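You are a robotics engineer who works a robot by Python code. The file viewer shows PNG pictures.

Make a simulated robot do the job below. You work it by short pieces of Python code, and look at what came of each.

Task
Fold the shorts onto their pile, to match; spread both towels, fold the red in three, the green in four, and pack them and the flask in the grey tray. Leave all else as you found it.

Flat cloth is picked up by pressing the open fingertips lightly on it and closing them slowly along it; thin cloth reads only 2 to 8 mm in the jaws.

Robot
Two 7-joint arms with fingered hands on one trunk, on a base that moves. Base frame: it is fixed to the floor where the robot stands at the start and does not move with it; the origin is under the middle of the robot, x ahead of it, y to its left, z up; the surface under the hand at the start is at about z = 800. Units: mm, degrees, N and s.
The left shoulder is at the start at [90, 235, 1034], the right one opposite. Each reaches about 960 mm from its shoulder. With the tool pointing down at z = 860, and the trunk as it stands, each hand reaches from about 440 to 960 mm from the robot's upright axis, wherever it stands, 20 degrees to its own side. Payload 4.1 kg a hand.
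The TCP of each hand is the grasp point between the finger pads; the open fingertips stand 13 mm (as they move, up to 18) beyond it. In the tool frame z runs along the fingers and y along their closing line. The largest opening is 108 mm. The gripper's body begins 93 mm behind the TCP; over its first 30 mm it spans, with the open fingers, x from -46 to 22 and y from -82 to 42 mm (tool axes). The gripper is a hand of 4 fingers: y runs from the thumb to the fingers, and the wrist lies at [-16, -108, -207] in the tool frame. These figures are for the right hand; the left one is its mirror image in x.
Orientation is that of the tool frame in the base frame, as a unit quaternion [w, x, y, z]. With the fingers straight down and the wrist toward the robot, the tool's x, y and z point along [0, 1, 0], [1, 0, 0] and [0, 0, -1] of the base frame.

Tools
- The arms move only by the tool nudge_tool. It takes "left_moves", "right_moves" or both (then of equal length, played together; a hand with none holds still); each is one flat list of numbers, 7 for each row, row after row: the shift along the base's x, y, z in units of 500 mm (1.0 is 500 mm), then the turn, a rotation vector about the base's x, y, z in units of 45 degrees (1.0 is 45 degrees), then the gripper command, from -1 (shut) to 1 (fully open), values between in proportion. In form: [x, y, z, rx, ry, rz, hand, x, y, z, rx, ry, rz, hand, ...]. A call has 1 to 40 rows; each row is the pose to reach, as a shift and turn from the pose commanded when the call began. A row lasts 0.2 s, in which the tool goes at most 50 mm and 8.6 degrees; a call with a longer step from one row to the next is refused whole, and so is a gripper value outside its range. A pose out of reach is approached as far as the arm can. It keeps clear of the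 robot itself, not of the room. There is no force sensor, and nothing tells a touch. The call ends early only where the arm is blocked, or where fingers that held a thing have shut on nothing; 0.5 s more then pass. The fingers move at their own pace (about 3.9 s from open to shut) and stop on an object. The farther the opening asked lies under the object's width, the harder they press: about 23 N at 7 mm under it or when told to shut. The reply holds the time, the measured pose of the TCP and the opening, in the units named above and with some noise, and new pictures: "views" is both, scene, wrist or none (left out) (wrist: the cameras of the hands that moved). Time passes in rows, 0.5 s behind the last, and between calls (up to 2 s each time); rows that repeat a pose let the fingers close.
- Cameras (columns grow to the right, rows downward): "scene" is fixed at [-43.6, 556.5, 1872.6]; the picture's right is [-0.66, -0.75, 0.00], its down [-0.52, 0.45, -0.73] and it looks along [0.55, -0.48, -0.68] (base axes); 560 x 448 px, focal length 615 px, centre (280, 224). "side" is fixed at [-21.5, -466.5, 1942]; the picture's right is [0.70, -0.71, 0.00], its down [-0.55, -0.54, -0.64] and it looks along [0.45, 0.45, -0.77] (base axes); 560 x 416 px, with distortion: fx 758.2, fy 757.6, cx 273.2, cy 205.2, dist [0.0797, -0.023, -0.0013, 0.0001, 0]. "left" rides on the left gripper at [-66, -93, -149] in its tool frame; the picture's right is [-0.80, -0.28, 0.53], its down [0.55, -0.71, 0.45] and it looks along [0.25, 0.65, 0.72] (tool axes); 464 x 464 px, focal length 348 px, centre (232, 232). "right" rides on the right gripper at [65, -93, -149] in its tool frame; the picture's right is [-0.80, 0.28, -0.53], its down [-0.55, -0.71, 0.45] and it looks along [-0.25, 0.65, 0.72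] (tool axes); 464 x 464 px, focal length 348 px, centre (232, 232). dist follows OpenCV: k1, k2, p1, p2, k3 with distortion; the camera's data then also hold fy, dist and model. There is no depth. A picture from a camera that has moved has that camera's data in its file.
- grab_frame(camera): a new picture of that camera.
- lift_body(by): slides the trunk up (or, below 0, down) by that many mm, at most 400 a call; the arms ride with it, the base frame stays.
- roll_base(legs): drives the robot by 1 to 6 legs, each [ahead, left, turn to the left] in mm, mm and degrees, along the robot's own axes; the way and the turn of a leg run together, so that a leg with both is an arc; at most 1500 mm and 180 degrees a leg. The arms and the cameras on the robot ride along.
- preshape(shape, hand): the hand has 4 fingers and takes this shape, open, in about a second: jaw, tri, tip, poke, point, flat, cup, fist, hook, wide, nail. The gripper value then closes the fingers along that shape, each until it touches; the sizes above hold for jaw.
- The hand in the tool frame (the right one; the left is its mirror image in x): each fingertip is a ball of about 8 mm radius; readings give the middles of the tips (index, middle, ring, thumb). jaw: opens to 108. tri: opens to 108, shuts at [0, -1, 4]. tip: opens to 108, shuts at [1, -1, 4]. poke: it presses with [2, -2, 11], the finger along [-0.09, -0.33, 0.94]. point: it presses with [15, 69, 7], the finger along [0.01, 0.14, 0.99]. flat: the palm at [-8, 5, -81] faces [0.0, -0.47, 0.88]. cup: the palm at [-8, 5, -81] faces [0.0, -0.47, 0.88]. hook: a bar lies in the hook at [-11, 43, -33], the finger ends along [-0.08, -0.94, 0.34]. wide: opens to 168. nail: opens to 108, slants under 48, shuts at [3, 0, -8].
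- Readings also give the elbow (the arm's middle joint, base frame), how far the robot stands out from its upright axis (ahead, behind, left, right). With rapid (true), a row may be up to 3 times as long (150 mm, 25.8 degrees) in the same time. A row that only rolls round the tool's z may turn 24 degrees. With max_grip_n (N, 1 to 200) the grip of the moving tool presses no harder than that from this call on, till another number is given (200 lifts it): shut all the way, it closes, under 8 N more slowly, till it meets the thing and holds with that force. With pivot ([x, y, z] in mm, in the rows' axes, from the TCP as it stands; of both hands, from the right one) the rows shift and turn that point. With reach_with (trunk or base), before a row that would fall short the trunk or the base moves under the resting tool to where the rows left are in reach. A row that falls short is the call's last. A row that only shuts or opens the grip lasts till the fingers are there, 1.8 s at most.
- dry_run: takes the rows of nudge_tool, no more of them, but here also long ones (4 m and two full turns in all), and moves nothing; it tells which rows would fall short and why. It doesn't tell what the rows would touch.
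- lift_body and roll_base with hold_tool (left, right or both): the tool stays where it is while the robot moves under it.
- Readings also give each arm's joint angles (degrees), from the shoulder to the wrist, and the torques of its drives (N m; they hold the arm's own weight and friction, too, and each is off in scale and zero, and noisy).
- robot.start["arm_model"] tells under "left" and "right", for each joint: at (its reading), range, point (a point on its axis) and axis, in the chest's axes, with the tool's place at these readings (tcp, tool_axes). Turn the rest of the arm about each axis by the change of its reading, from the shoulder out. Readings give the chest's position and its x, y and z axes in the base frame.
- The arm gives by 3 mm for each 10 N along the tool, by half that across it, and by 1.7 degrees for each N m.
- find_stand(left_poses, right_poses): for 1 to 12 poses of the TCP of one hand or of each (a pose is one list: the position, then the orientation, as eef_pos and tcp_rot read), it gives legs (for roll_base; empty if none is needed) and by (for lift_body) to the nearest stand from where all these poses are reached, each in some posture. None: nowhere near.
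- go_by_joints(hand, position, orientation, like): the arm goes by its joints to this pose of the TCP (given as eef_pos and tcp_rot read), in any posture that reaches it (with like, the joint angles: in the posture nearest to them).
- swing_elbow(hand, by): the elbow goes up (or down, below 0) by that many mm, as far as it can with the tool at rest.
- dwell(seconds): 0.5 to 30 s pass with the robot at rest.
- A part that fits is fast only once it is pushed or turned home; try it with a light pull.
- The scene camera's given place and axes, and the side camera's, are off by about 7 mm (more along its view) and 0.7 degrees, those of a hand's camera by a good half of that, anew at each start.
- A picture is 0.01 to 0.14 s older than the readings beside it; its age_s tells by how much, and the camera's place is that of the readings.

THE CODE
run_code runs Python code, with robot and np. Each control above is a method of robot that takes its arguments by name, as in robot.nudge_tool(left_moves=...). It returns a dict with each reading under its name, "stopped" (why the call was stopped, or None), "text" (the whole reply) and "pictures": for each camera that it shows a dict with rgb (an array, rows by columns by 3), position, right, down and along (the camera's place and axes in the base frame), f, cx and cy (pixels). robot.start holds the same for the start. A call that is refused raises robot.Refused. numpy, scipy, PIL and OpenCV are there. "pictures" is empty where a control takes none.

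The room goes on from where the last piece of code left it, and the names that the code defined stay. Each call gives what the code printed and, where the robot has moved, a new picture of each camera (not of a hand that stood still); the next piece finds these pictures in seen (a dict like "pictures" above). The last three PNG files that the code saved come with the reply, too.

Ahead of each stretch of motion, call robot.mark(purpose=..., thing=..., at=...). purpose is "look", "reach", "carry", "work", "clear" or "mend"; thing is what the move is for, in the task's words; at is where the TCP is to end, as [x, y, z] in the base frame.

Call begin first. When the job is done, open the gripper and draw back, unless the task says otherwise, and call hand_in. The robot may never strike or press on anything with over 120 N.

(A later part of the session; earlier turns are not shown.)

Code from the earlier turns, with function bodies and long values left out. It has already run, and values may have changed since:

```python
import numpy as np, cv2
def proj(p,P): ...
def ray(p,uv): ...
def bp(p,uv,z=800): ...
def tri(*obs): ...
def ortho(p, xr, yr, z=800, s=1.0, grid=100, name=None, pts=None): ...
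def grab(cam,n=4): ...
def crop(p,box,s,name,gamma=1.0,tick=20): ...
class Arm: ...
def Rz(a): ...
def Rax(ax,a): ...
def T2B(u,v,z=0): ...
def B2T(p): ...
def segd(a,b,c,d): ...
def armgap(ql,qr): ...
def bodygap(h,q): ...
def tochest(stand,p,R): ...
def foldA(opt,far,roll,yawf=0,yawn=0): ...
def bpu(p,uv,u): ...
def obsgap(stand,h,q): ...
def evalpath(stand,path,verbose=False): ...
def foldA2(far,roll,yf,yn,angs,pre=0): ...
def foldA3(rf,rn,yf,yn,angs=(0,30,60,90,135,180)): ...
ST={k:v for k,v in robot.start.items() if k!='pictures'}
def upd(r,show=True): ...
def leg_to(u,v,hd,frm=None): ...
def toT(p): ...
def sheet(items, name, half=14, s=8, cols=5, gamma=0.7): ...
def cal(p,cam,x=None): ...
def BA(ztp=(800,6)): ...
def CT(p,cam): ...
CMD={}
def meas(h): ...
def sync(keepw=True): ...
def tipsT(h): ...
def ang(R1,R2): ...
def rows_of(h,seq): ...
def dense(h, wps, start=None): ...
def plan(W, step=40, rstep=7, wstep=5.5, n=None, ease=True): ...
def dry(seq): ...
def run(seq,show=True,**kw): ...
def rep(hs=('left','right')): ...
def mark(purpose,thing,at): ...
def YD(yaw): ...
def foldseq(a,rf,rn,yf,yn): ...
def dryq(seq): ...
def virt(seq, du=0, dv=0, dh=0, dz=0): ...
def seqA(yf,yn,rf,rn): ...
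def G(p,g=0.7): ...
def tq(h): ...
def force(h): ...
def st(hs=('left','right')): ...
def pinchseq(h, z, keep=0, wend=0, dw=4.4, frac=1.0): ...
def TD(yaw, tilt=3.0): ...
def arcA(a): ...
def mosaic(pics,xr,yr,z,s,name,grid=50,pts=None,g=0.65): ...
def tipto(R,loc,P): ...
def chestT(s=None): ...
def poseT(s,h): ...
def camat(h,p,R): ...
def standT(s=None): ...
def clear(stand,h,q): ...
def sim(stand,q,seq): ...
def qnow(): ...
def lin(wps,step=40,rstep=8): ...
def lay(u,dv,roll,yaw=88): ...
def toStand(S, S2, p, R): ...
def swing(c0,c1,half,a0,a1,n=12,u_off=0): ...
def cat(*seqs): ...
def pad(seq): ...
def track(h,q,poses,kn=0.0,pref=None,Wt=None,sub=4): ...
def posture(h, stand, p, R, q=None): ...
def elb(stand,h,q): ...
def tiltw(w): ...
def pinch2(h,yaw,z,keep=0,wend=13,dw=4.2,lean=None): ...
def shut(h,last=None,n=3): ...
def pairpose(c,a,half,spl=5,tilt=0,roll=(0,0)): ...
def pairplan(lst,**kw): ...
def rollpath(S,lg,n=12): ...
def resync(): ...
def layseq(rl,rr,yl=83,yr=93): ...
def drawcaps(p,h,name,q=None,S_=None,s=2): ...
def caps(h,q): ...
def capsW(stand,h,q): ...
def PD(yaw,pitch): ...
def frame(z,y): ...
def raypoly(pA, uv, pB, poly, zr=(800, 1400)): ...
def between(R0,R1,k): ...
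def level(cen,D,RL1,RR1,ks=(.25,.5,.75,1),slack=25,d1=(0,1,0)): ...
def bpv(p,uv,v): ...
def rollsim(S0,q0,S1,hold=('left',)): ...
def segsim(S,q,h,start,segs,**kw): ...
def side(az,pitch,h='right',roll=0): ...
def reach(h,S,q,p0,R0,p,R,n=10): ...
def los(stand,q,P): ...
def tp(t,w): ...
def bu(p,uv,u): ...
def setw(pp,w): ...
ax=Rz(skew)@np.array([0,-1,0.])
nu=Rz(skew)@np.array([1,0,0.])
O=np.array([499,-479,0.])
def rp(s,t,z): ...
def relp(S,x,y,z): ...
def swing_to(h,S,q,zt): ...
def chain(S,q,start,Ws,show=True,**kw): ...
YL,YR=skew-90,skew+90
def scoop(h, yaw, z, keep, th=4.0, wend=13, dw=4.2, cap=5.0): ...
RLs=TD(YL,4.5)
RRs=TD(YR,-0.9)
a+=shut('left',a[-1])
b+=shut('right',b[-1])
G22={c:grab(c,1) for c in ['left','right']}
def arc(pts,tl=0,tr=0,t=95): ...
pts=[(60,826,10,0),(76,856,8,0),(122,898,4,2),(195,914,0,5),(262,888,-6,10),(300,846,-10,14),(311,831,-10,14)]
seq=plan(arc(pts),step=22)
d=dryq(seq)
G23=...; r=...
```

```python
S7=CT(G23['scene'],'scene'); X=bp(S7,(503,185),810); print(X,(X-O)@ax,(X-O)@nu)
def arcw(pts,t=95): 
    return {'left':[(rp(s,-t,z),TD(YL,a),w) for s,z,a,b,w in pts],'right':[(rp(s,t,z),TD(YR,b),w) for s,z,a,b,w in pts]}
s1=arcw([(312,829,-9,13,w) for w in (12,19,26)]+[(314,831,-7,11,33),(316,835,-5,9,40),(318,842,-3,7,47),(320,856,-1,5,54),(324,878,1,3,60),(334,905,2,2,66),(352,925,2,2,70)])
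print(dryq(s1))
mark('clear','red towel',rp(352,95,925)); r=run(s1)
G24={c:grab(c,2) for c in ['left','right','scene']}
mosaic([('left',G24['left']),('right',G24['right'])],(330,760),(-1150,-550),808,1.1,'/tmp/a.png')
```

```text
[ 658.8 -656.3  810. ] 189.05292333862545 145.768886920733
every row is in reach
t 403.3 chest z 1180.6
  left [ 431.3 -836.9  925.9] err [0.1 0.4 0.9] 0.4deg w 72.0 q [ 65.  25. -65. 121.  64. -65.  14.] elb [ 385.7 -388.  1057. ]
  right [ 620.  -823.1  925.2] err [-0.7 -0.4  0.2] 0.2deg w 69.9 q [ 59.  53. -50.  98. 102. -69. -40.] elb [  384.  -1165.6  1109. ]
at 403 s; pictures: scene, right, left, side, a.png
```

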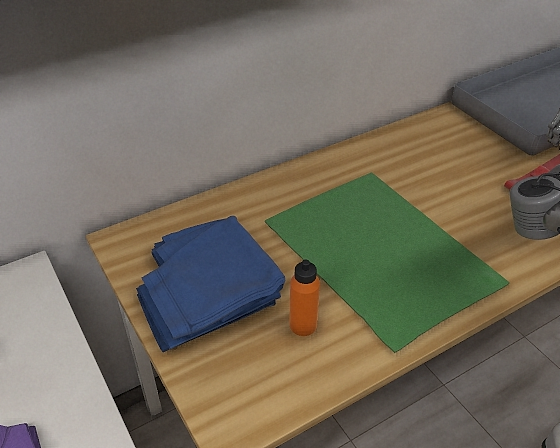

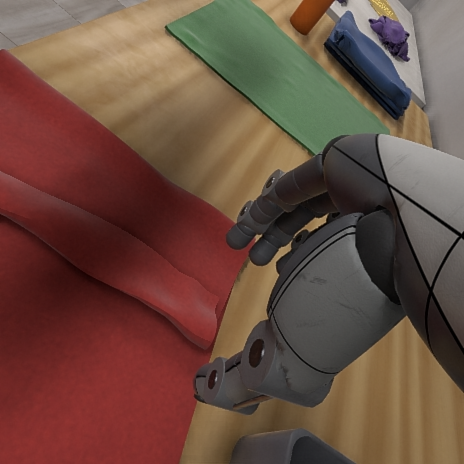

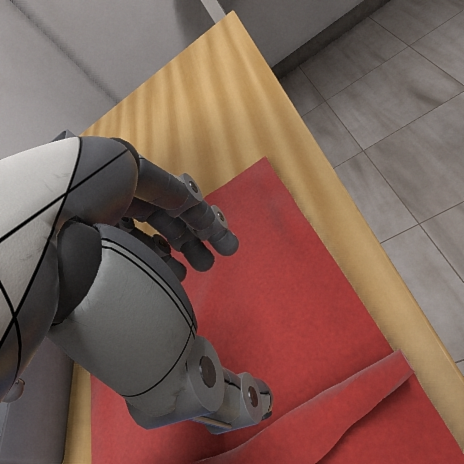

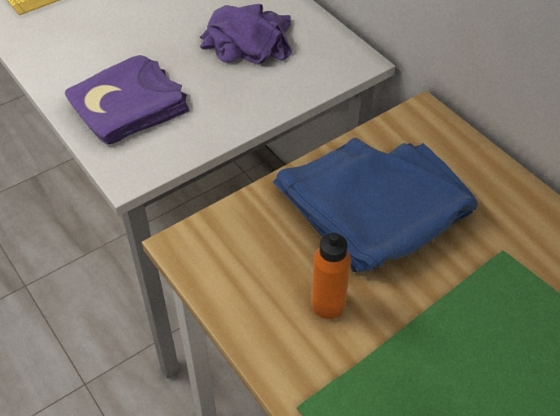

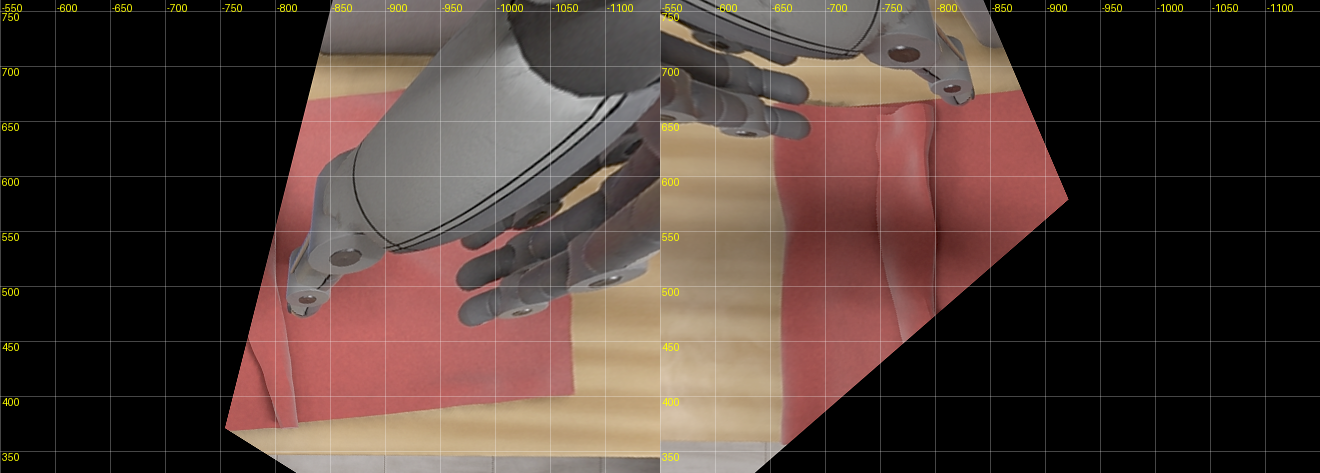

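```python
crop(G24['right'],(0,130,260,390),3.6,'/tmp/a.png',gamma=0.55); crop(G24['left'],(180,320,440,464),3.6,'/tmp/b.png',gamma=0.55)
mosaic([('left',G24['left']),('right',G24['right'])],(350,700),(-900,-620),815,2.2,'/tmp/c.png',grid=20)
```

```text
at 403 s; pictures: a.png, b.png, c.png
```

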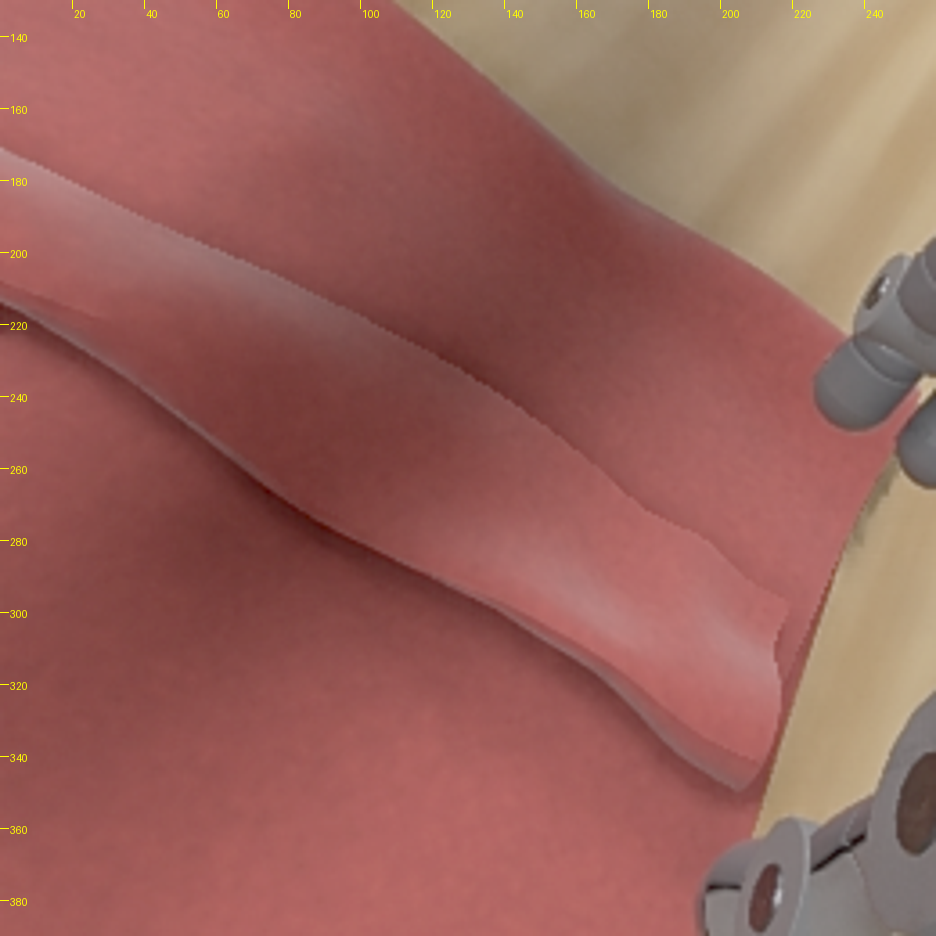

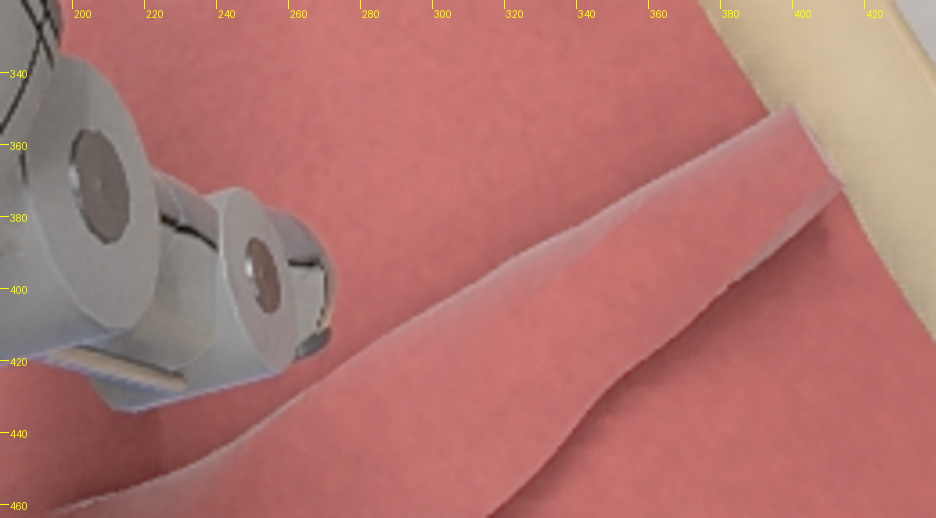

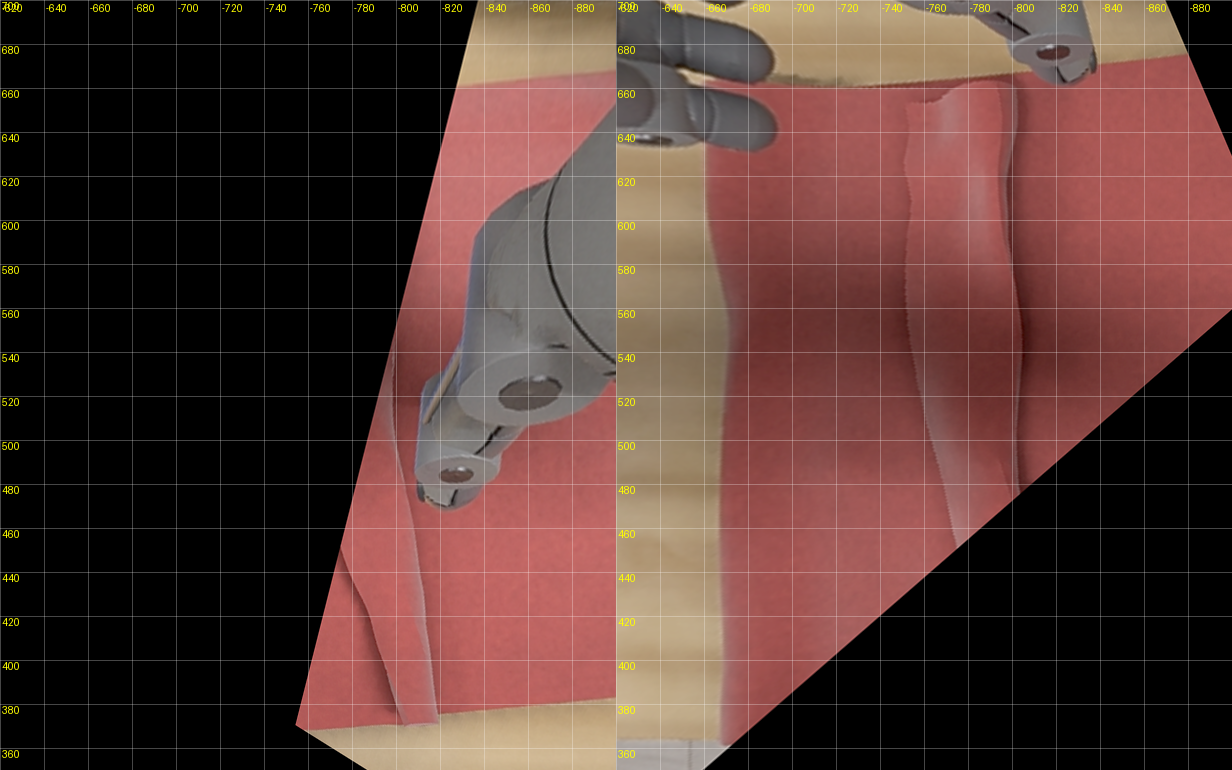

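```python
def spread(h,p0,yaw,keep,w0,w1,z,dw=5.,extra=0):
    n=int(np.ceil((w1-w0)/dw)); y=YD(yaw)[:,1]; out=[]
    for i in range(1,n+1):
        wi=w0+(w1-w0)*i/n; q=np.array(p0,float)-y*keep*((wi-w0)/2+extra*i/n); q[2]=z
        out.append((q,TD(yaw,tiltw(wi)),wi))
    return out
PL=np.array([465,-765,814.5]); PR=np.array([628,-749,814.5]); w0=17
s1=plan({'left':[(PL+[0,-8,35],TD(YL,4),28),(PL+[0,0,10],TD(YL,tiltw(w0)),w0),(PL,None,w0)],'right':[(PR+[0,-8,35],TD(YR,4),28),(PR+[0,0,10],TD(YR,tiltw(w0)),w0),(PR,None,w0)]},step=14,wstep=5.2)
s2={'left':spread('left',PL,YL,-1,w0,104,814.5),'right':spread('right',PR,YR,+1,w0,104,814.5)}
r,q=sim(standT(),qnow(),cat(s1,s2)); d=dryq(cat(s1,s2)); print(len(s1['left']),len(s2['left']),r,d,s2['left'][-1][0],s2['right'][-1][0])
if 'every row' in d and r['arms']>40:
    mark('mend','red towel',PR); r=run(s1,show=False); st()
    G25={c:grab(c,1) for c in ['left','right']}
    crop(G25['left'],(100,180,400,440),3,'/tmp/a.png',gamma=0.6); crop(G25['right'],(60,180,360,440),3,'/tmp/b.png',gamma=0.6)
```

```text
12 18 {'err': 0, 'flask': 351, 'table': 66, 'shelf': 999, 'wall': 372, 'arms': 73, 'body': 205, 'ext': 609} every row is in reach [ 468.3 -808.4  814.5] [ 631.3 -792.4  814.5]
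  left cmd z 814.5 err [-0.4 -1.6  3.3] w 18.9 tipz [2.0, 1.5, -0.5, -2.3] F [ 1.7 10.4 25.1]
  right cmd z 814.5 err [-0.2 -1.5  6.4] w 19.5 tipz [3.7, 4.3, 1.1, 2.4] F [-1.6 -5.9 27.9]
at 407 s; pictures: scene, right, left, side, a.png, b.png
```

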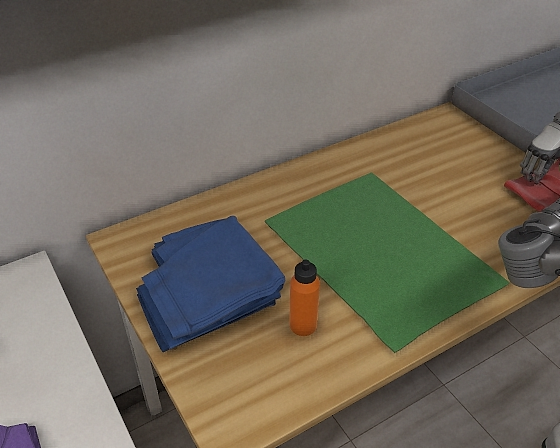

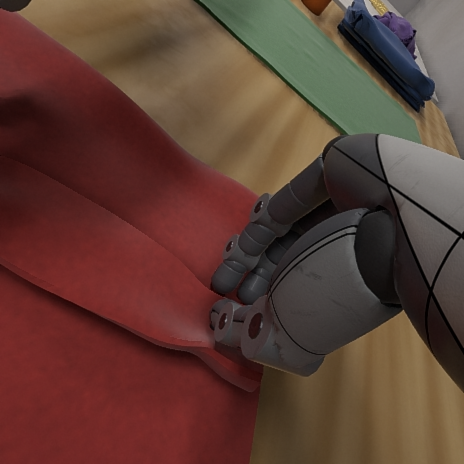

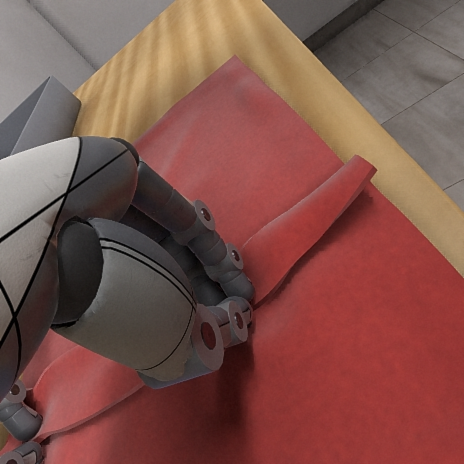

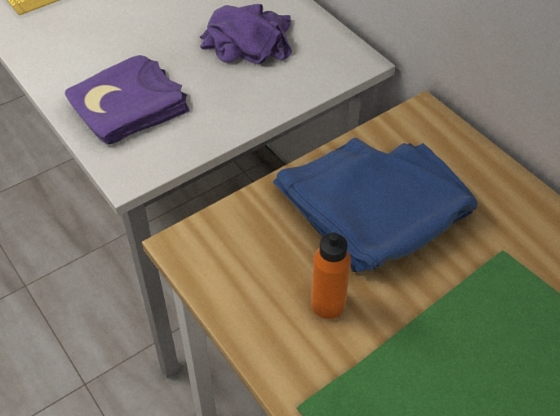

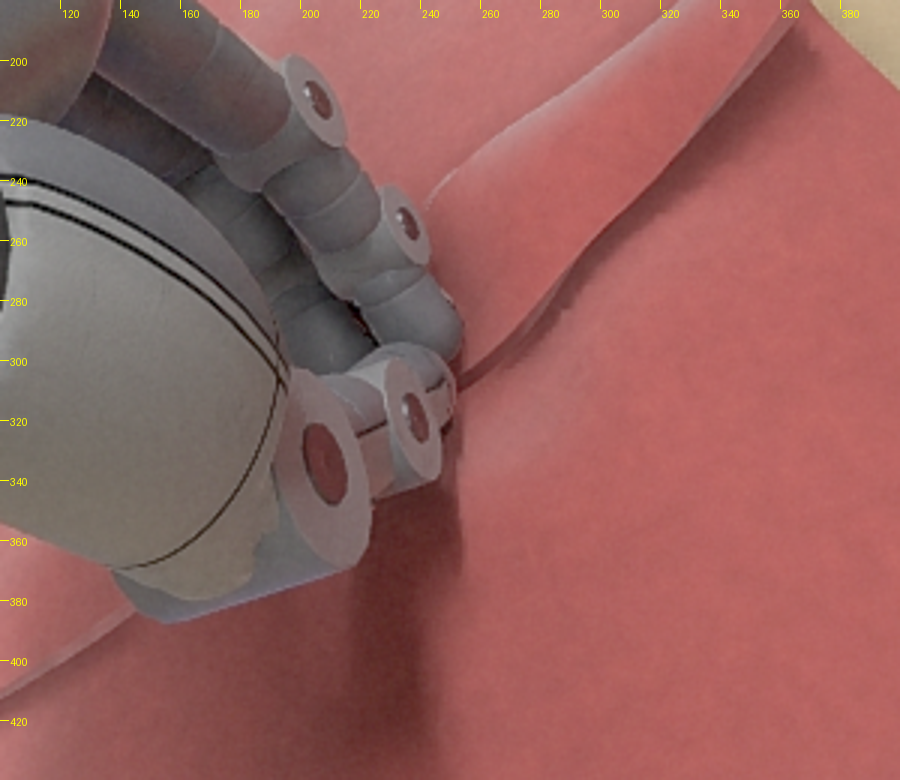

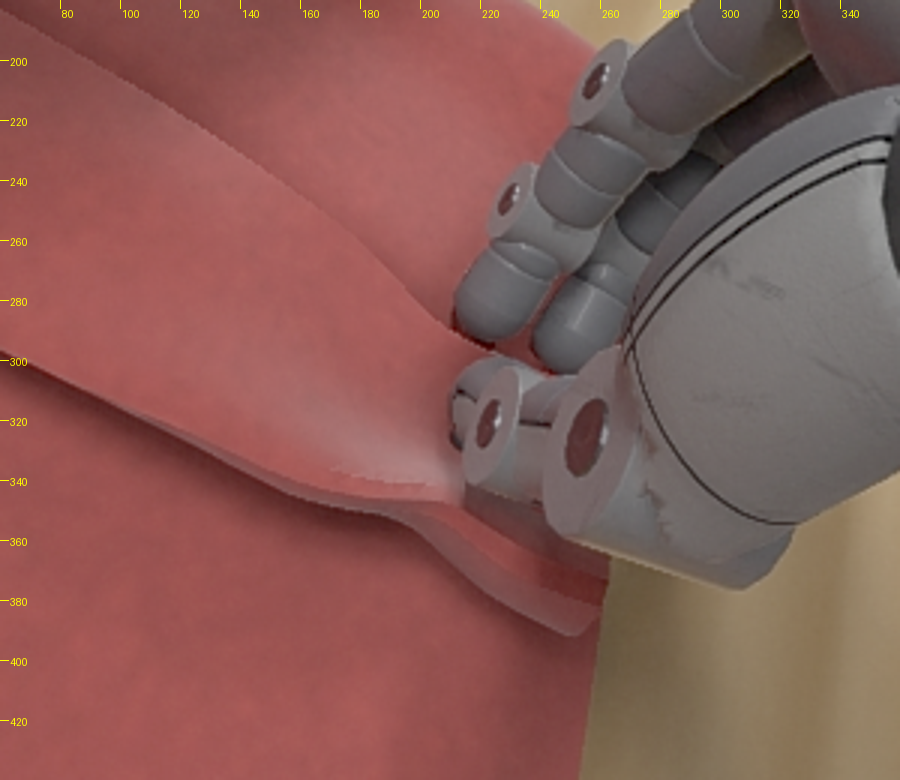

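```python
def spread(h,p0,yaw,keep,w0,w1,z0,z1,dw=5.,extra=0,step=3.):
    n=int(np.ceil((w1-w0)/dw)); y=YD(yaw)[:,1]; out=[]
    for i in range(0,n+1):
        k=i/n; wi=w0+(w1-w0)*k; q=np.array(p0,float)-y*keep*((wi-w0)/2+extra*k); q[2]=z0+(z1-z0)*k
        out.append((q,TD(yaw,tiltw(wi)-keep*np.degrees(step*(1-k**2)/(wi+14))),wi))
    return out
s2={'left':spread('left',PL,YL,-1,w0,104,816.5,815.8,extra=4),'right':spread('right',PR,YR,+1,w0,104,818,816.5,extra=4)}
d=dryq(s2); print(d)
mark('mend','red towel',s2['right'][-1][0]); r=run(s2,show=False); st()
G25={c:grab(c,1) for c in ['left','right']}
crop(G25['left'],(100,100,464,464),2.5,'/tmp/a.png',gamma=0.6); crop(G25['right'],(0,100,364,464),2.5,'/tmp/b.png',gamma=0.6)
```

```text
every row is in reach
!! stopped in row 1 (left hand): the held thing left the tool; the commanded pose is now the measured one | []
  left cmd z 815.8 err [-3.4 46.8  5.7] w 16.4 tipz [5.1, 5.1, 0.2, 3.7] F [ 2.9  9.4 27. ]
  right cmd z 816.5 err [-4.3 48.3  4.5] w 11.8 tipz [4.0, 3.8, 0.6, 2.7] F [-1.8 -9.4 38.1]
at 408 s; pictures: scene, right, left, side, a.png, b.png
```

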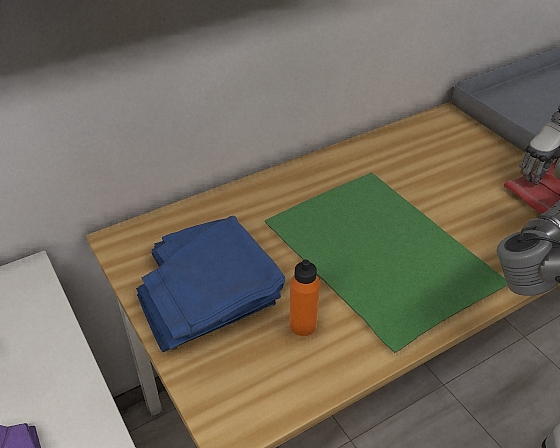

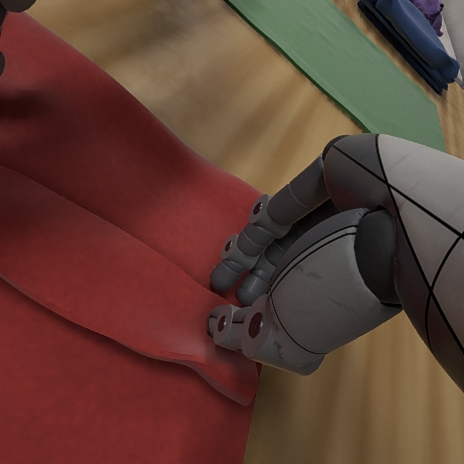

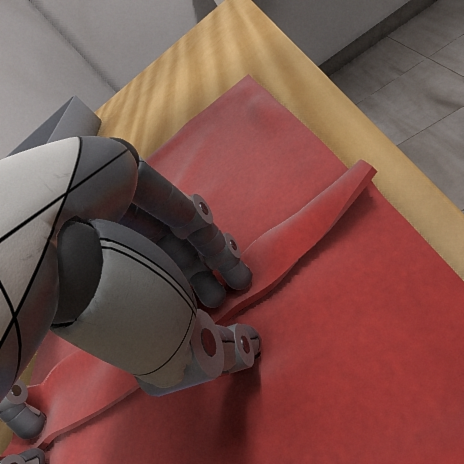

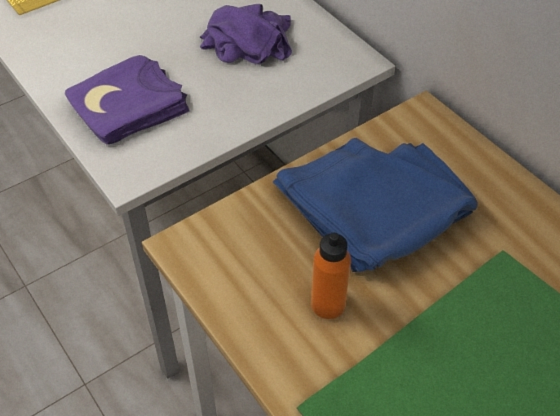

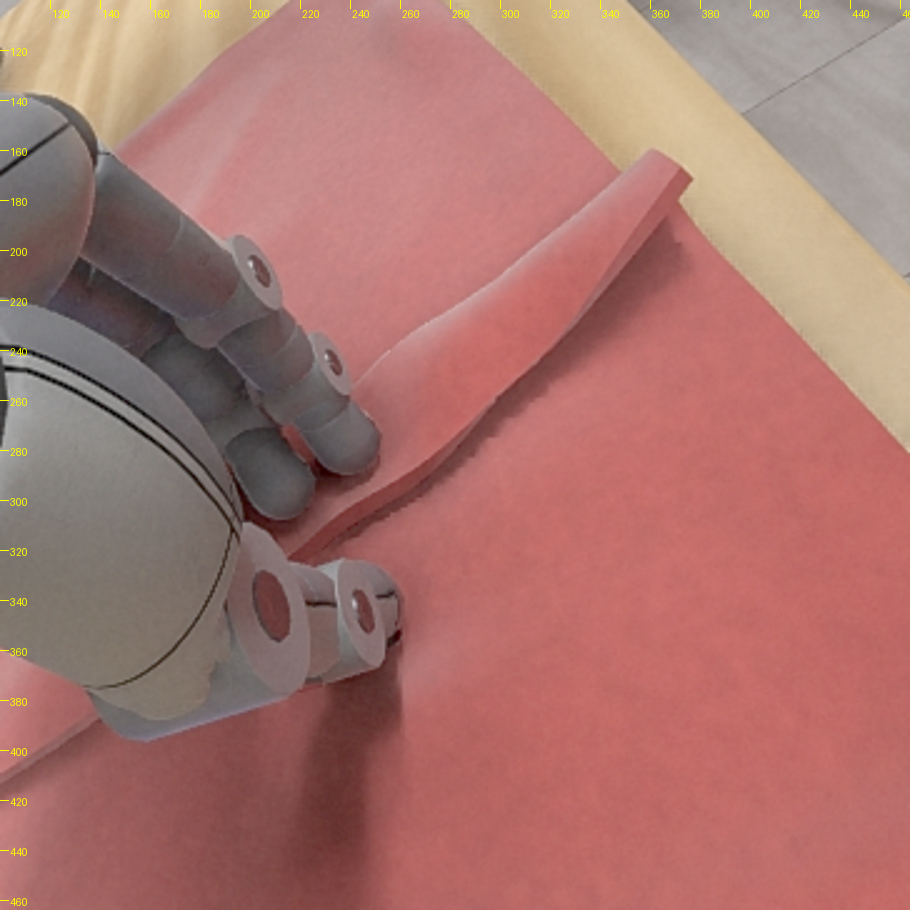

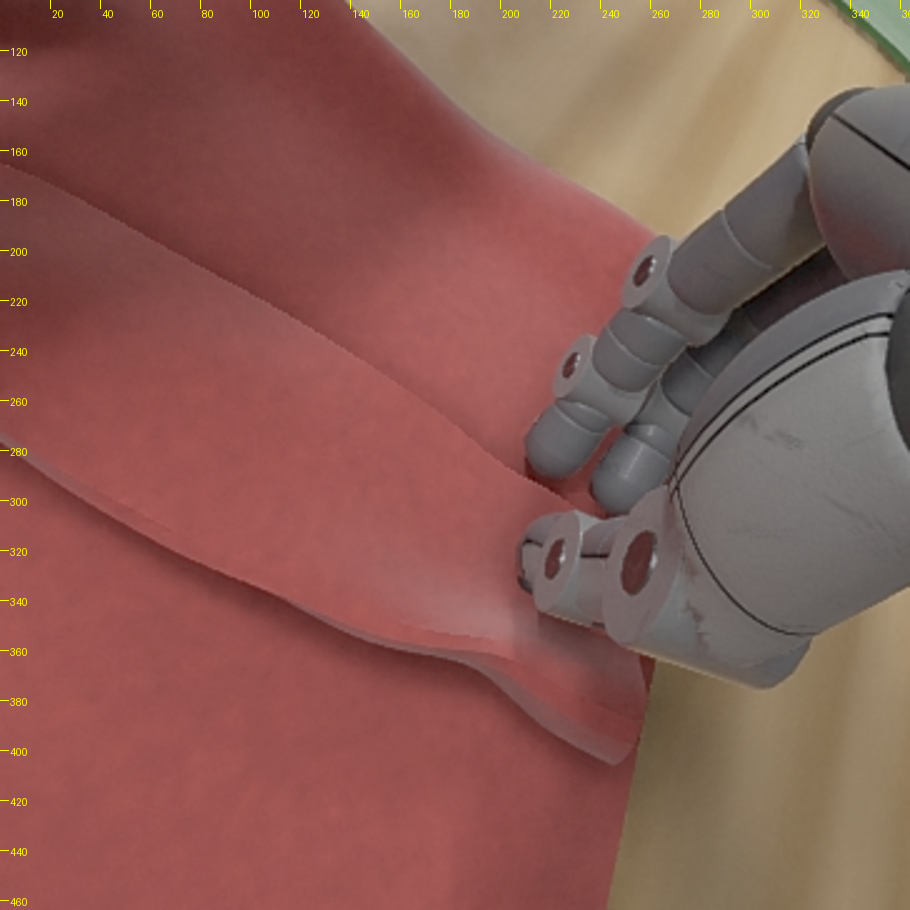

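```python
sync(); print({h:(CMD[h][0],CMD[h][2]) for h in CMD})
PL=CMD['left'][0].copy(); PR=CMD['right'][0].copy()
s2={'left':spread('left',PL,YL,-1,17,104,819,817,extra=4)[1:],'right':spread('right',PR,YR,+1,15,102,818.8,817,extra=5)[1:]}
mark('mend','red towel',s2['right'][-1][0]); r=run(s2,show=False); st()
G25={c:grab(c,1) for c in ['left','right']}
crop(G25['left'],(100,100,464,464),2.5,'/tmp/a.png',gamma=0.6); crop(G25['right'],(0,100,364,464),2.5,'/tmp/b.png',gamma=0.6)
```

```text
{'left': (array([ 465.2, -765.6,  821.5]), 104.0), 'right': (array([ 627.4, -748. ,  821. ]), 104.0)}
  left cmd z 817.0 err [-0.2 -0.1 -1. ] w 105.4 tipz [3.6, 4.2, 0.8, 1.9] F [ 2.9  6.2 28.7]
  right cmd z 817.0 err [ 0.4 -0.2  0.8] w 87.6 tipz [4.0, 3.8, 0.0, 1.6] F [-1.7 -8.8 34.9]
at 413 s; pictures: scene, right, left, side, a.png, b.png
```

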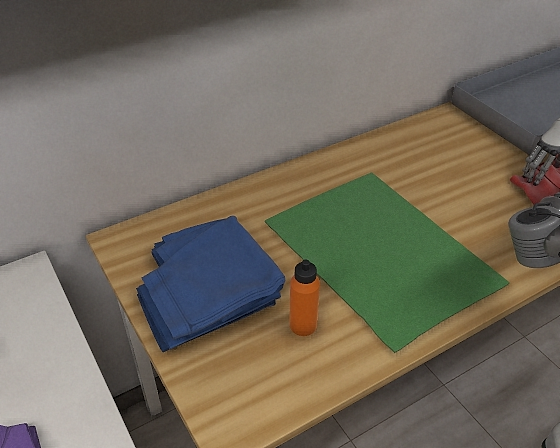

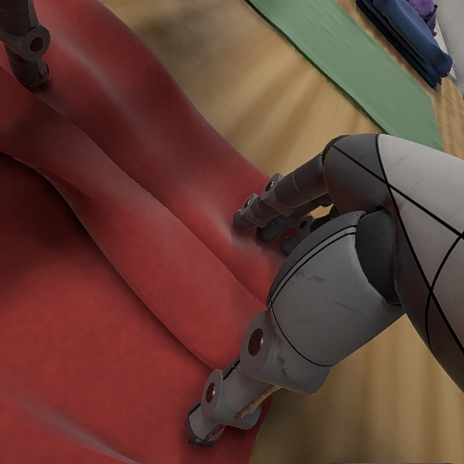

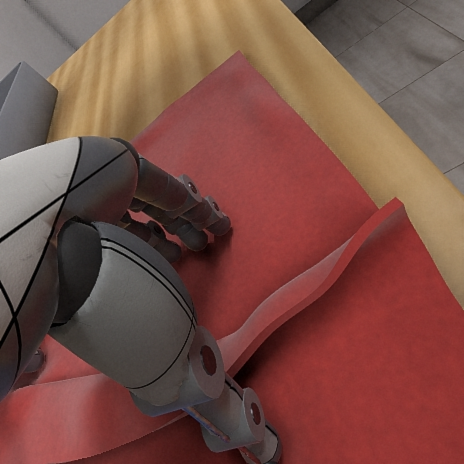

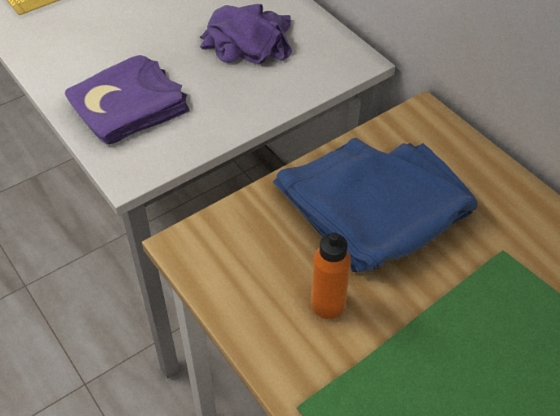

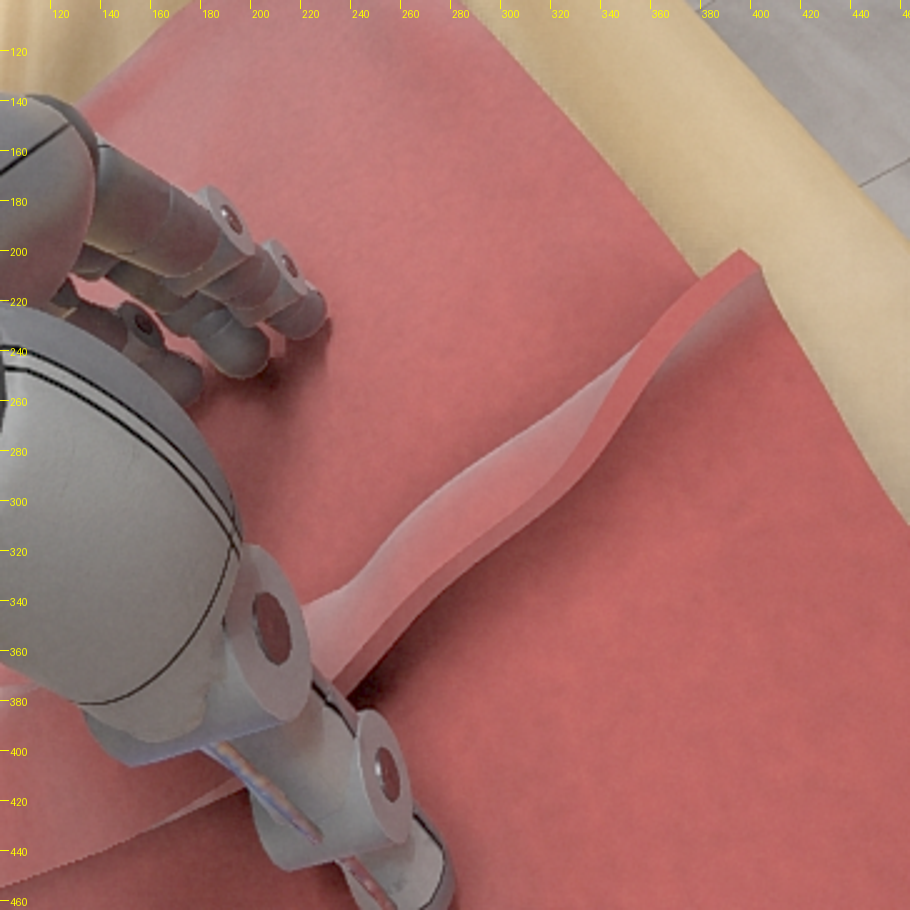

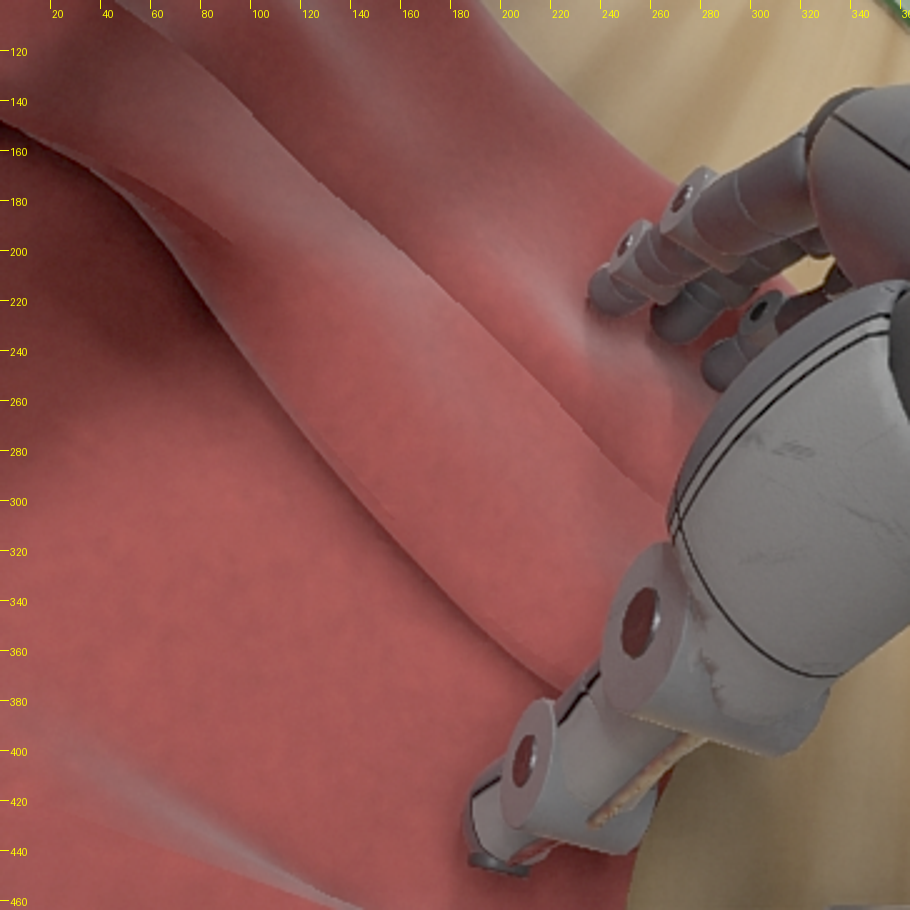

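```python
sync(); pl,Rl=meas('left'); pr,Rr=meas('right'); print(ST['left_fingertips'],ST['right_fingertips'])
tl=np.array(ST['left_fingertips'][3]); tr=np.array(ST['right_fingertips'][0]); print(pl+Rl@tl,pr+Rr@tr)
TL0=pl+Rl@tl; TR0=pr+Rr@tr
locL=np.array([7,-59.5,2.3]); locR=np.array([9,53,4.])
def pl_(d,z,du,a): R=TD(YL,a); P=TL0+ax*d+nu*du; P[2]=z; return (tipto(R,locL,P),R,104)
def pr_(d,z,du,a): R=TD(YR,-a); P=TR0+ax*d+nu*du; P[2]=z; return (tipto(R,locR,P),R,92)
W={'left':[pl_(0,818,2,9),pl_(12,817.5,8,15),pl_(45,818,18,15),pl_(85,820,22,12)],'right':[pr_(0,817.5,-2,7),pr_(10,816.8,-6,13),pr_(42,817,-8,13),pr_(82,820,-8,10)]}
seq=plan(W,step=9,rstep=5); r,q=sim(standT(),qnow(),seq); d=dryq(seq); print(len(seq['left']),r,d)
if 'every row' in d and r['arms']>25:
    mark('mend','red towel',seq['right'][-1][0]); r=run(seq,show=False); st()
    G26={c:grab(c,1) for c in ['left','right']}
    crop(G26['left'],(100,100,464,464),2.5,'/tmp/a.png',gamma=0.6); crop(G26['right'],(0,100,364,464),2.5,'/tmp/b.png',gamma=0.6)
```

```text
[[-8.4, 58.8, 3.6], [9.0, 59.0, 4.2], [28.5, 59.8, 0.8], [7.8, -61.6, 1.9]] [[8.4, 54.0, 4.0], [-10.1, 49.8, 3.8], [-26.9, 49.1, 0.0], [-6.0, -52.6, 1.6]]
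[ 471.4 -751.1  812.9] [ 619.  -743.3  815.1]
13 {'err': 0, 'flask': 370, 'table': 72, 'shelf': 999, 'wall': 373, 'arms': 53, 'body': 238, 'ext': 602} every row is in reach
  left cmd z 834.6 err [-0.   0.1 -1.1] w 102.1 tipz [3.6, 4.6, 0.8, 1.7] F [ 1.3  7.3 31.1]
  right cmd z 833.1 err [-0.1 -0.9 -2.7] w 34.0 tipz [5.0, 4.6, 1.0, 3.0] F [-2.7 -6.4 41.7]
at 416 s; pictures: scene, right, left, side, a.png, b.png
```

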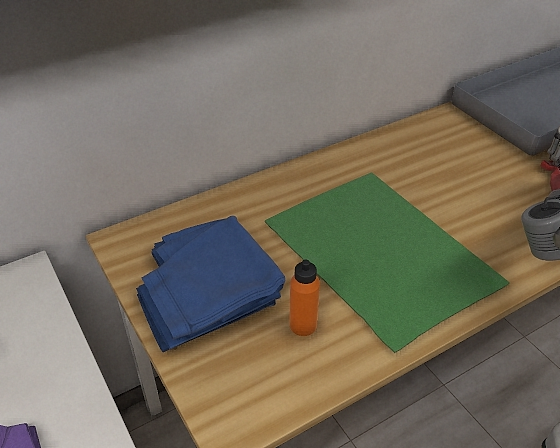

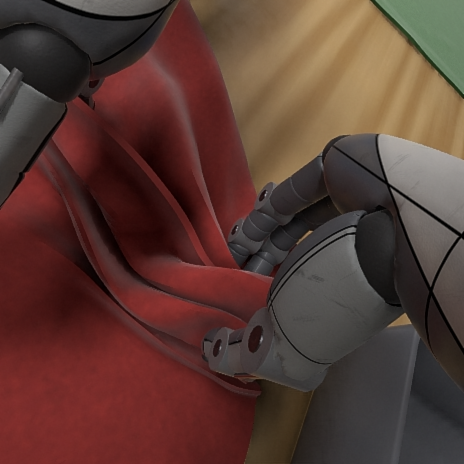

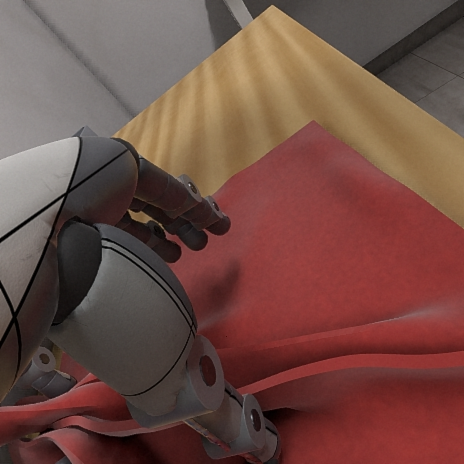

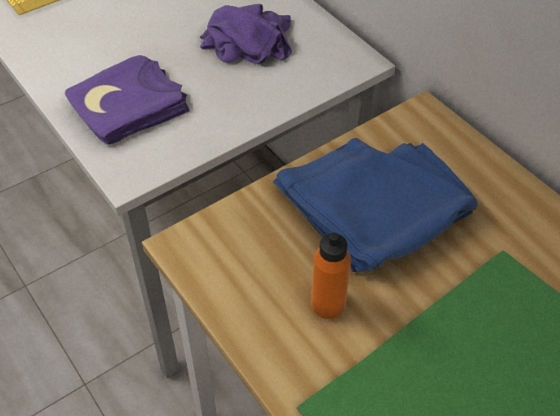

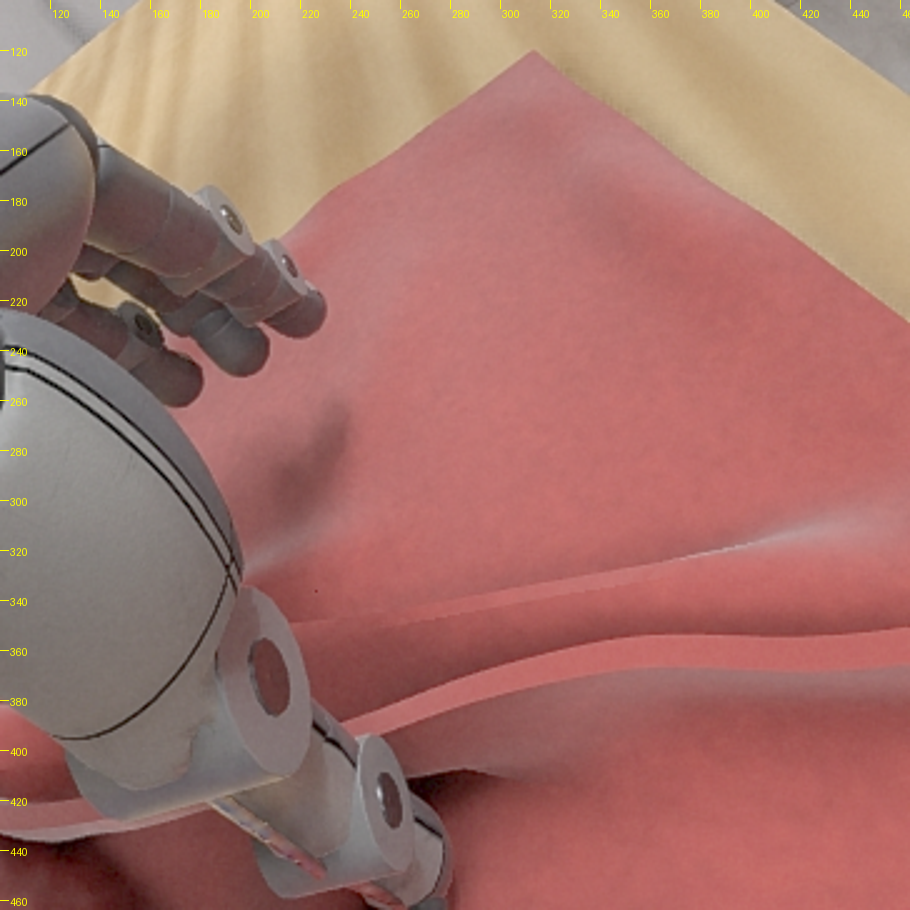

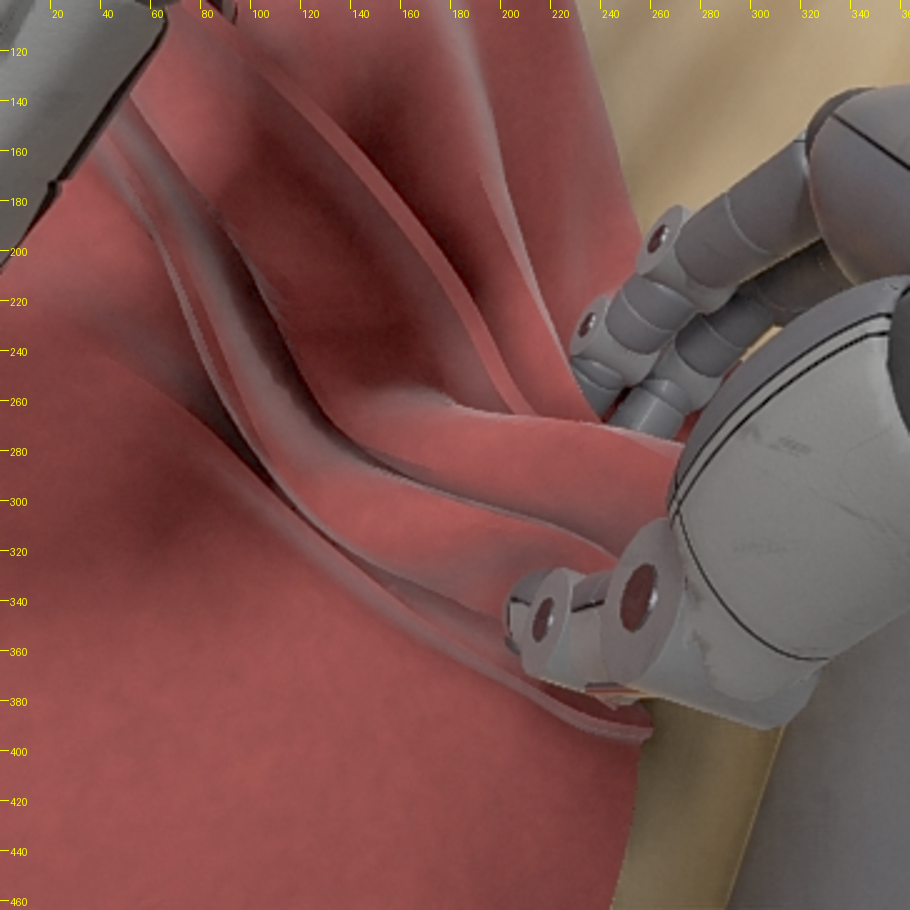

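```python
print(r['text'][:1500])
pl,Rl,_=CMD['left']; pr,Rr,_=CMD['right']
seq=plan({'left':[(pl+[0,0,25],Rl,104),(pl+[-25,70,130],TD(YL,-8),104)],'right':[(pr+[0,0,22],Rr,104),(pr+[5,-60,140],TD(YR,-8),104)]},step=20)
seq={h:[(CMD[h][0]+[0,0,2],CMD[h][1],104)]*2+seq[h] for h in seq}
print(dryq(seq),sim(standT(),qnow(),seq)[0])
mark('mend','red towel',seq['right'][-1][0]); r=run(seq)
G27={c:grab(c,2) for c in ['left','right','scene']}
mosaic([('left',G27['left']),('right',G27['right'])],(330,760),(-1150,-600),808,1.2,'/tmp/a.png')
```

```text
t: 416.3
left_eef_pos: [338.2, -963.8, 833.5]
left_tcp_rot: [0.103, 0.993, -0.05, -0.006]
left_grip_width: 102.1
left_shape: jaw
left_fingertips: [[-8.4, 58.8, 3.6], [8.1, 59.7, 4.6], [28.5, 59.8, 0.8], [6.4, -59.1, 1.7]]
left_joint angles: [57.4, 17.0, -67.5, 100.1, 63.0, -48.4, -4.8]
left_joint torques: [18.44, 0.18, 9.23, 5.14, -0.85, 0.8, -0.06]
left_elbow: [285.0, -483.0, 995.0]
right_eef_pos: [471.6, -971.6, 830.4]
right_tcp_rot: [-0.006, 0.047, 0.995, -0.088]
right_grip_width: 34.0
right_shape: jaw
right_fingertips: [[9.3, 24.4, 5.0], [-10.0, 27.3, 4.6], [-26.6, 20.2, 1.0], [-2.1, -25.5, 3.0]]
right_joint angles: [57.3, 51.1, -58.1, 93.5, 92.6, -69.0, -43.0]
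right_joint torques: [24.52, 8.74, 9.55, 3.06, -0.67, 0.25, 0.1]
right_elbow: [179.0, -1209.0, 1089.0]
left joints allow a turn about the tool's z of: [70.0, -90.0]
right joints allow a turn about the tool's z of: [70.0, -140.0]
trunk travel left (down, up): [-687.0, 253.0]
robot x, y, heading: [-153.3, -706.6, -5.2]
stands out: [720.0, 290.0, 330.0, 550.0]
chest position: [-149.3, -710.6, 1181.1]
chest axes: [[0.9958, -0.0911, -0.0046], [0.0911, 0.9958, 0.0013], [0.0045, -0.0017, 1.0]]
every row is in reach {'err': 0, 'flask': 433, 'table': 84, 'shelf': 999, 'wall': 370, 'arms': 51, 'body': 245, 'ext': 590}
t 419.3 chest z 1180.0
  left [ 472.8 -822.3  963.9] err [ 0.4 -0.1 -0.7] 0.5deg w 102.1 q [ 75.  24. -63. 112.  77. -73.   9.] elb [ 410.  -411.2 1118. ]
  right [ 634.5 -938.   970.7] err [-0.7 -1.7 -2.4] 0.6deg w 105.4 q [ 64.  62. -50.  95. 106. -80. -46.] elb [  367.  -1202.1  1162. ]
at 419 s; pictures: scene, right, left, side, a.png
```

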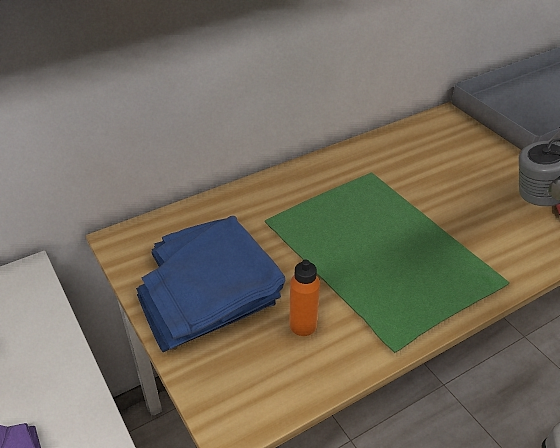

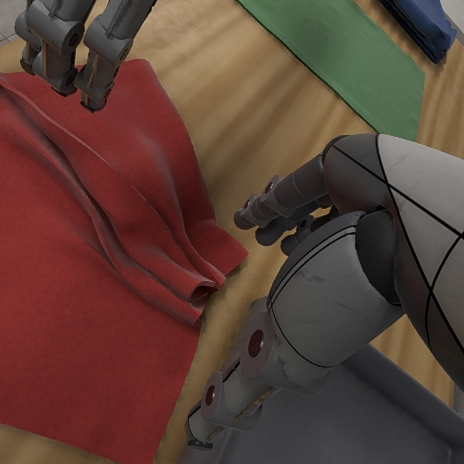

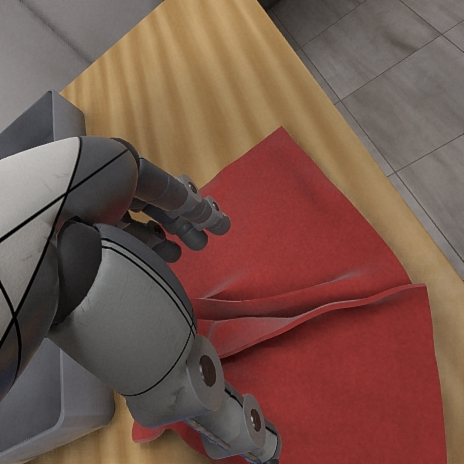

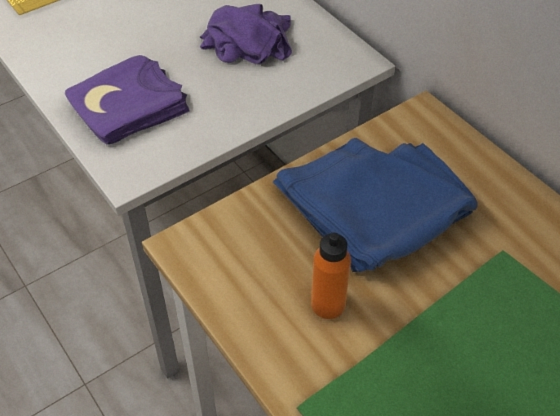

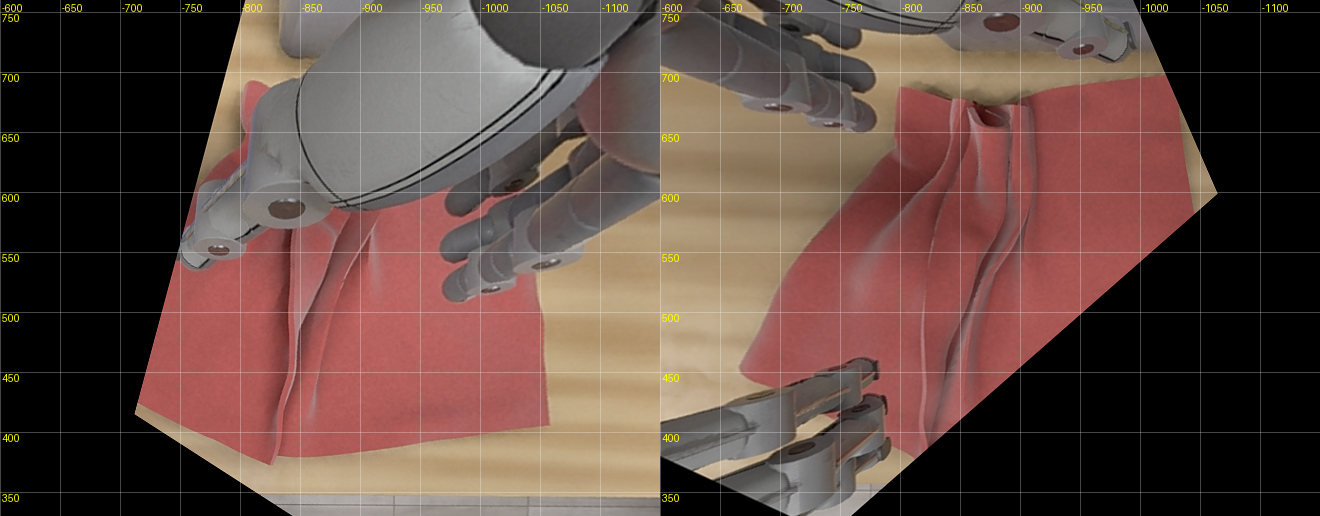

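```python
crop(G27['right'],(0,50,270,350),3.4,'/tmp/a.png',gamma=0.55); crop(G27['left'],(120,240,450,464),3,'/tmp/b.png',gamma=0.55)
mosaic([('left',G27['left']),('right',G27['right'])],(340,720),(-1090,-740),815,1.9,'/tmp/c.png',grid=50)
```

```text
at 419 s; pictures: a.png, b.png, c.png
```

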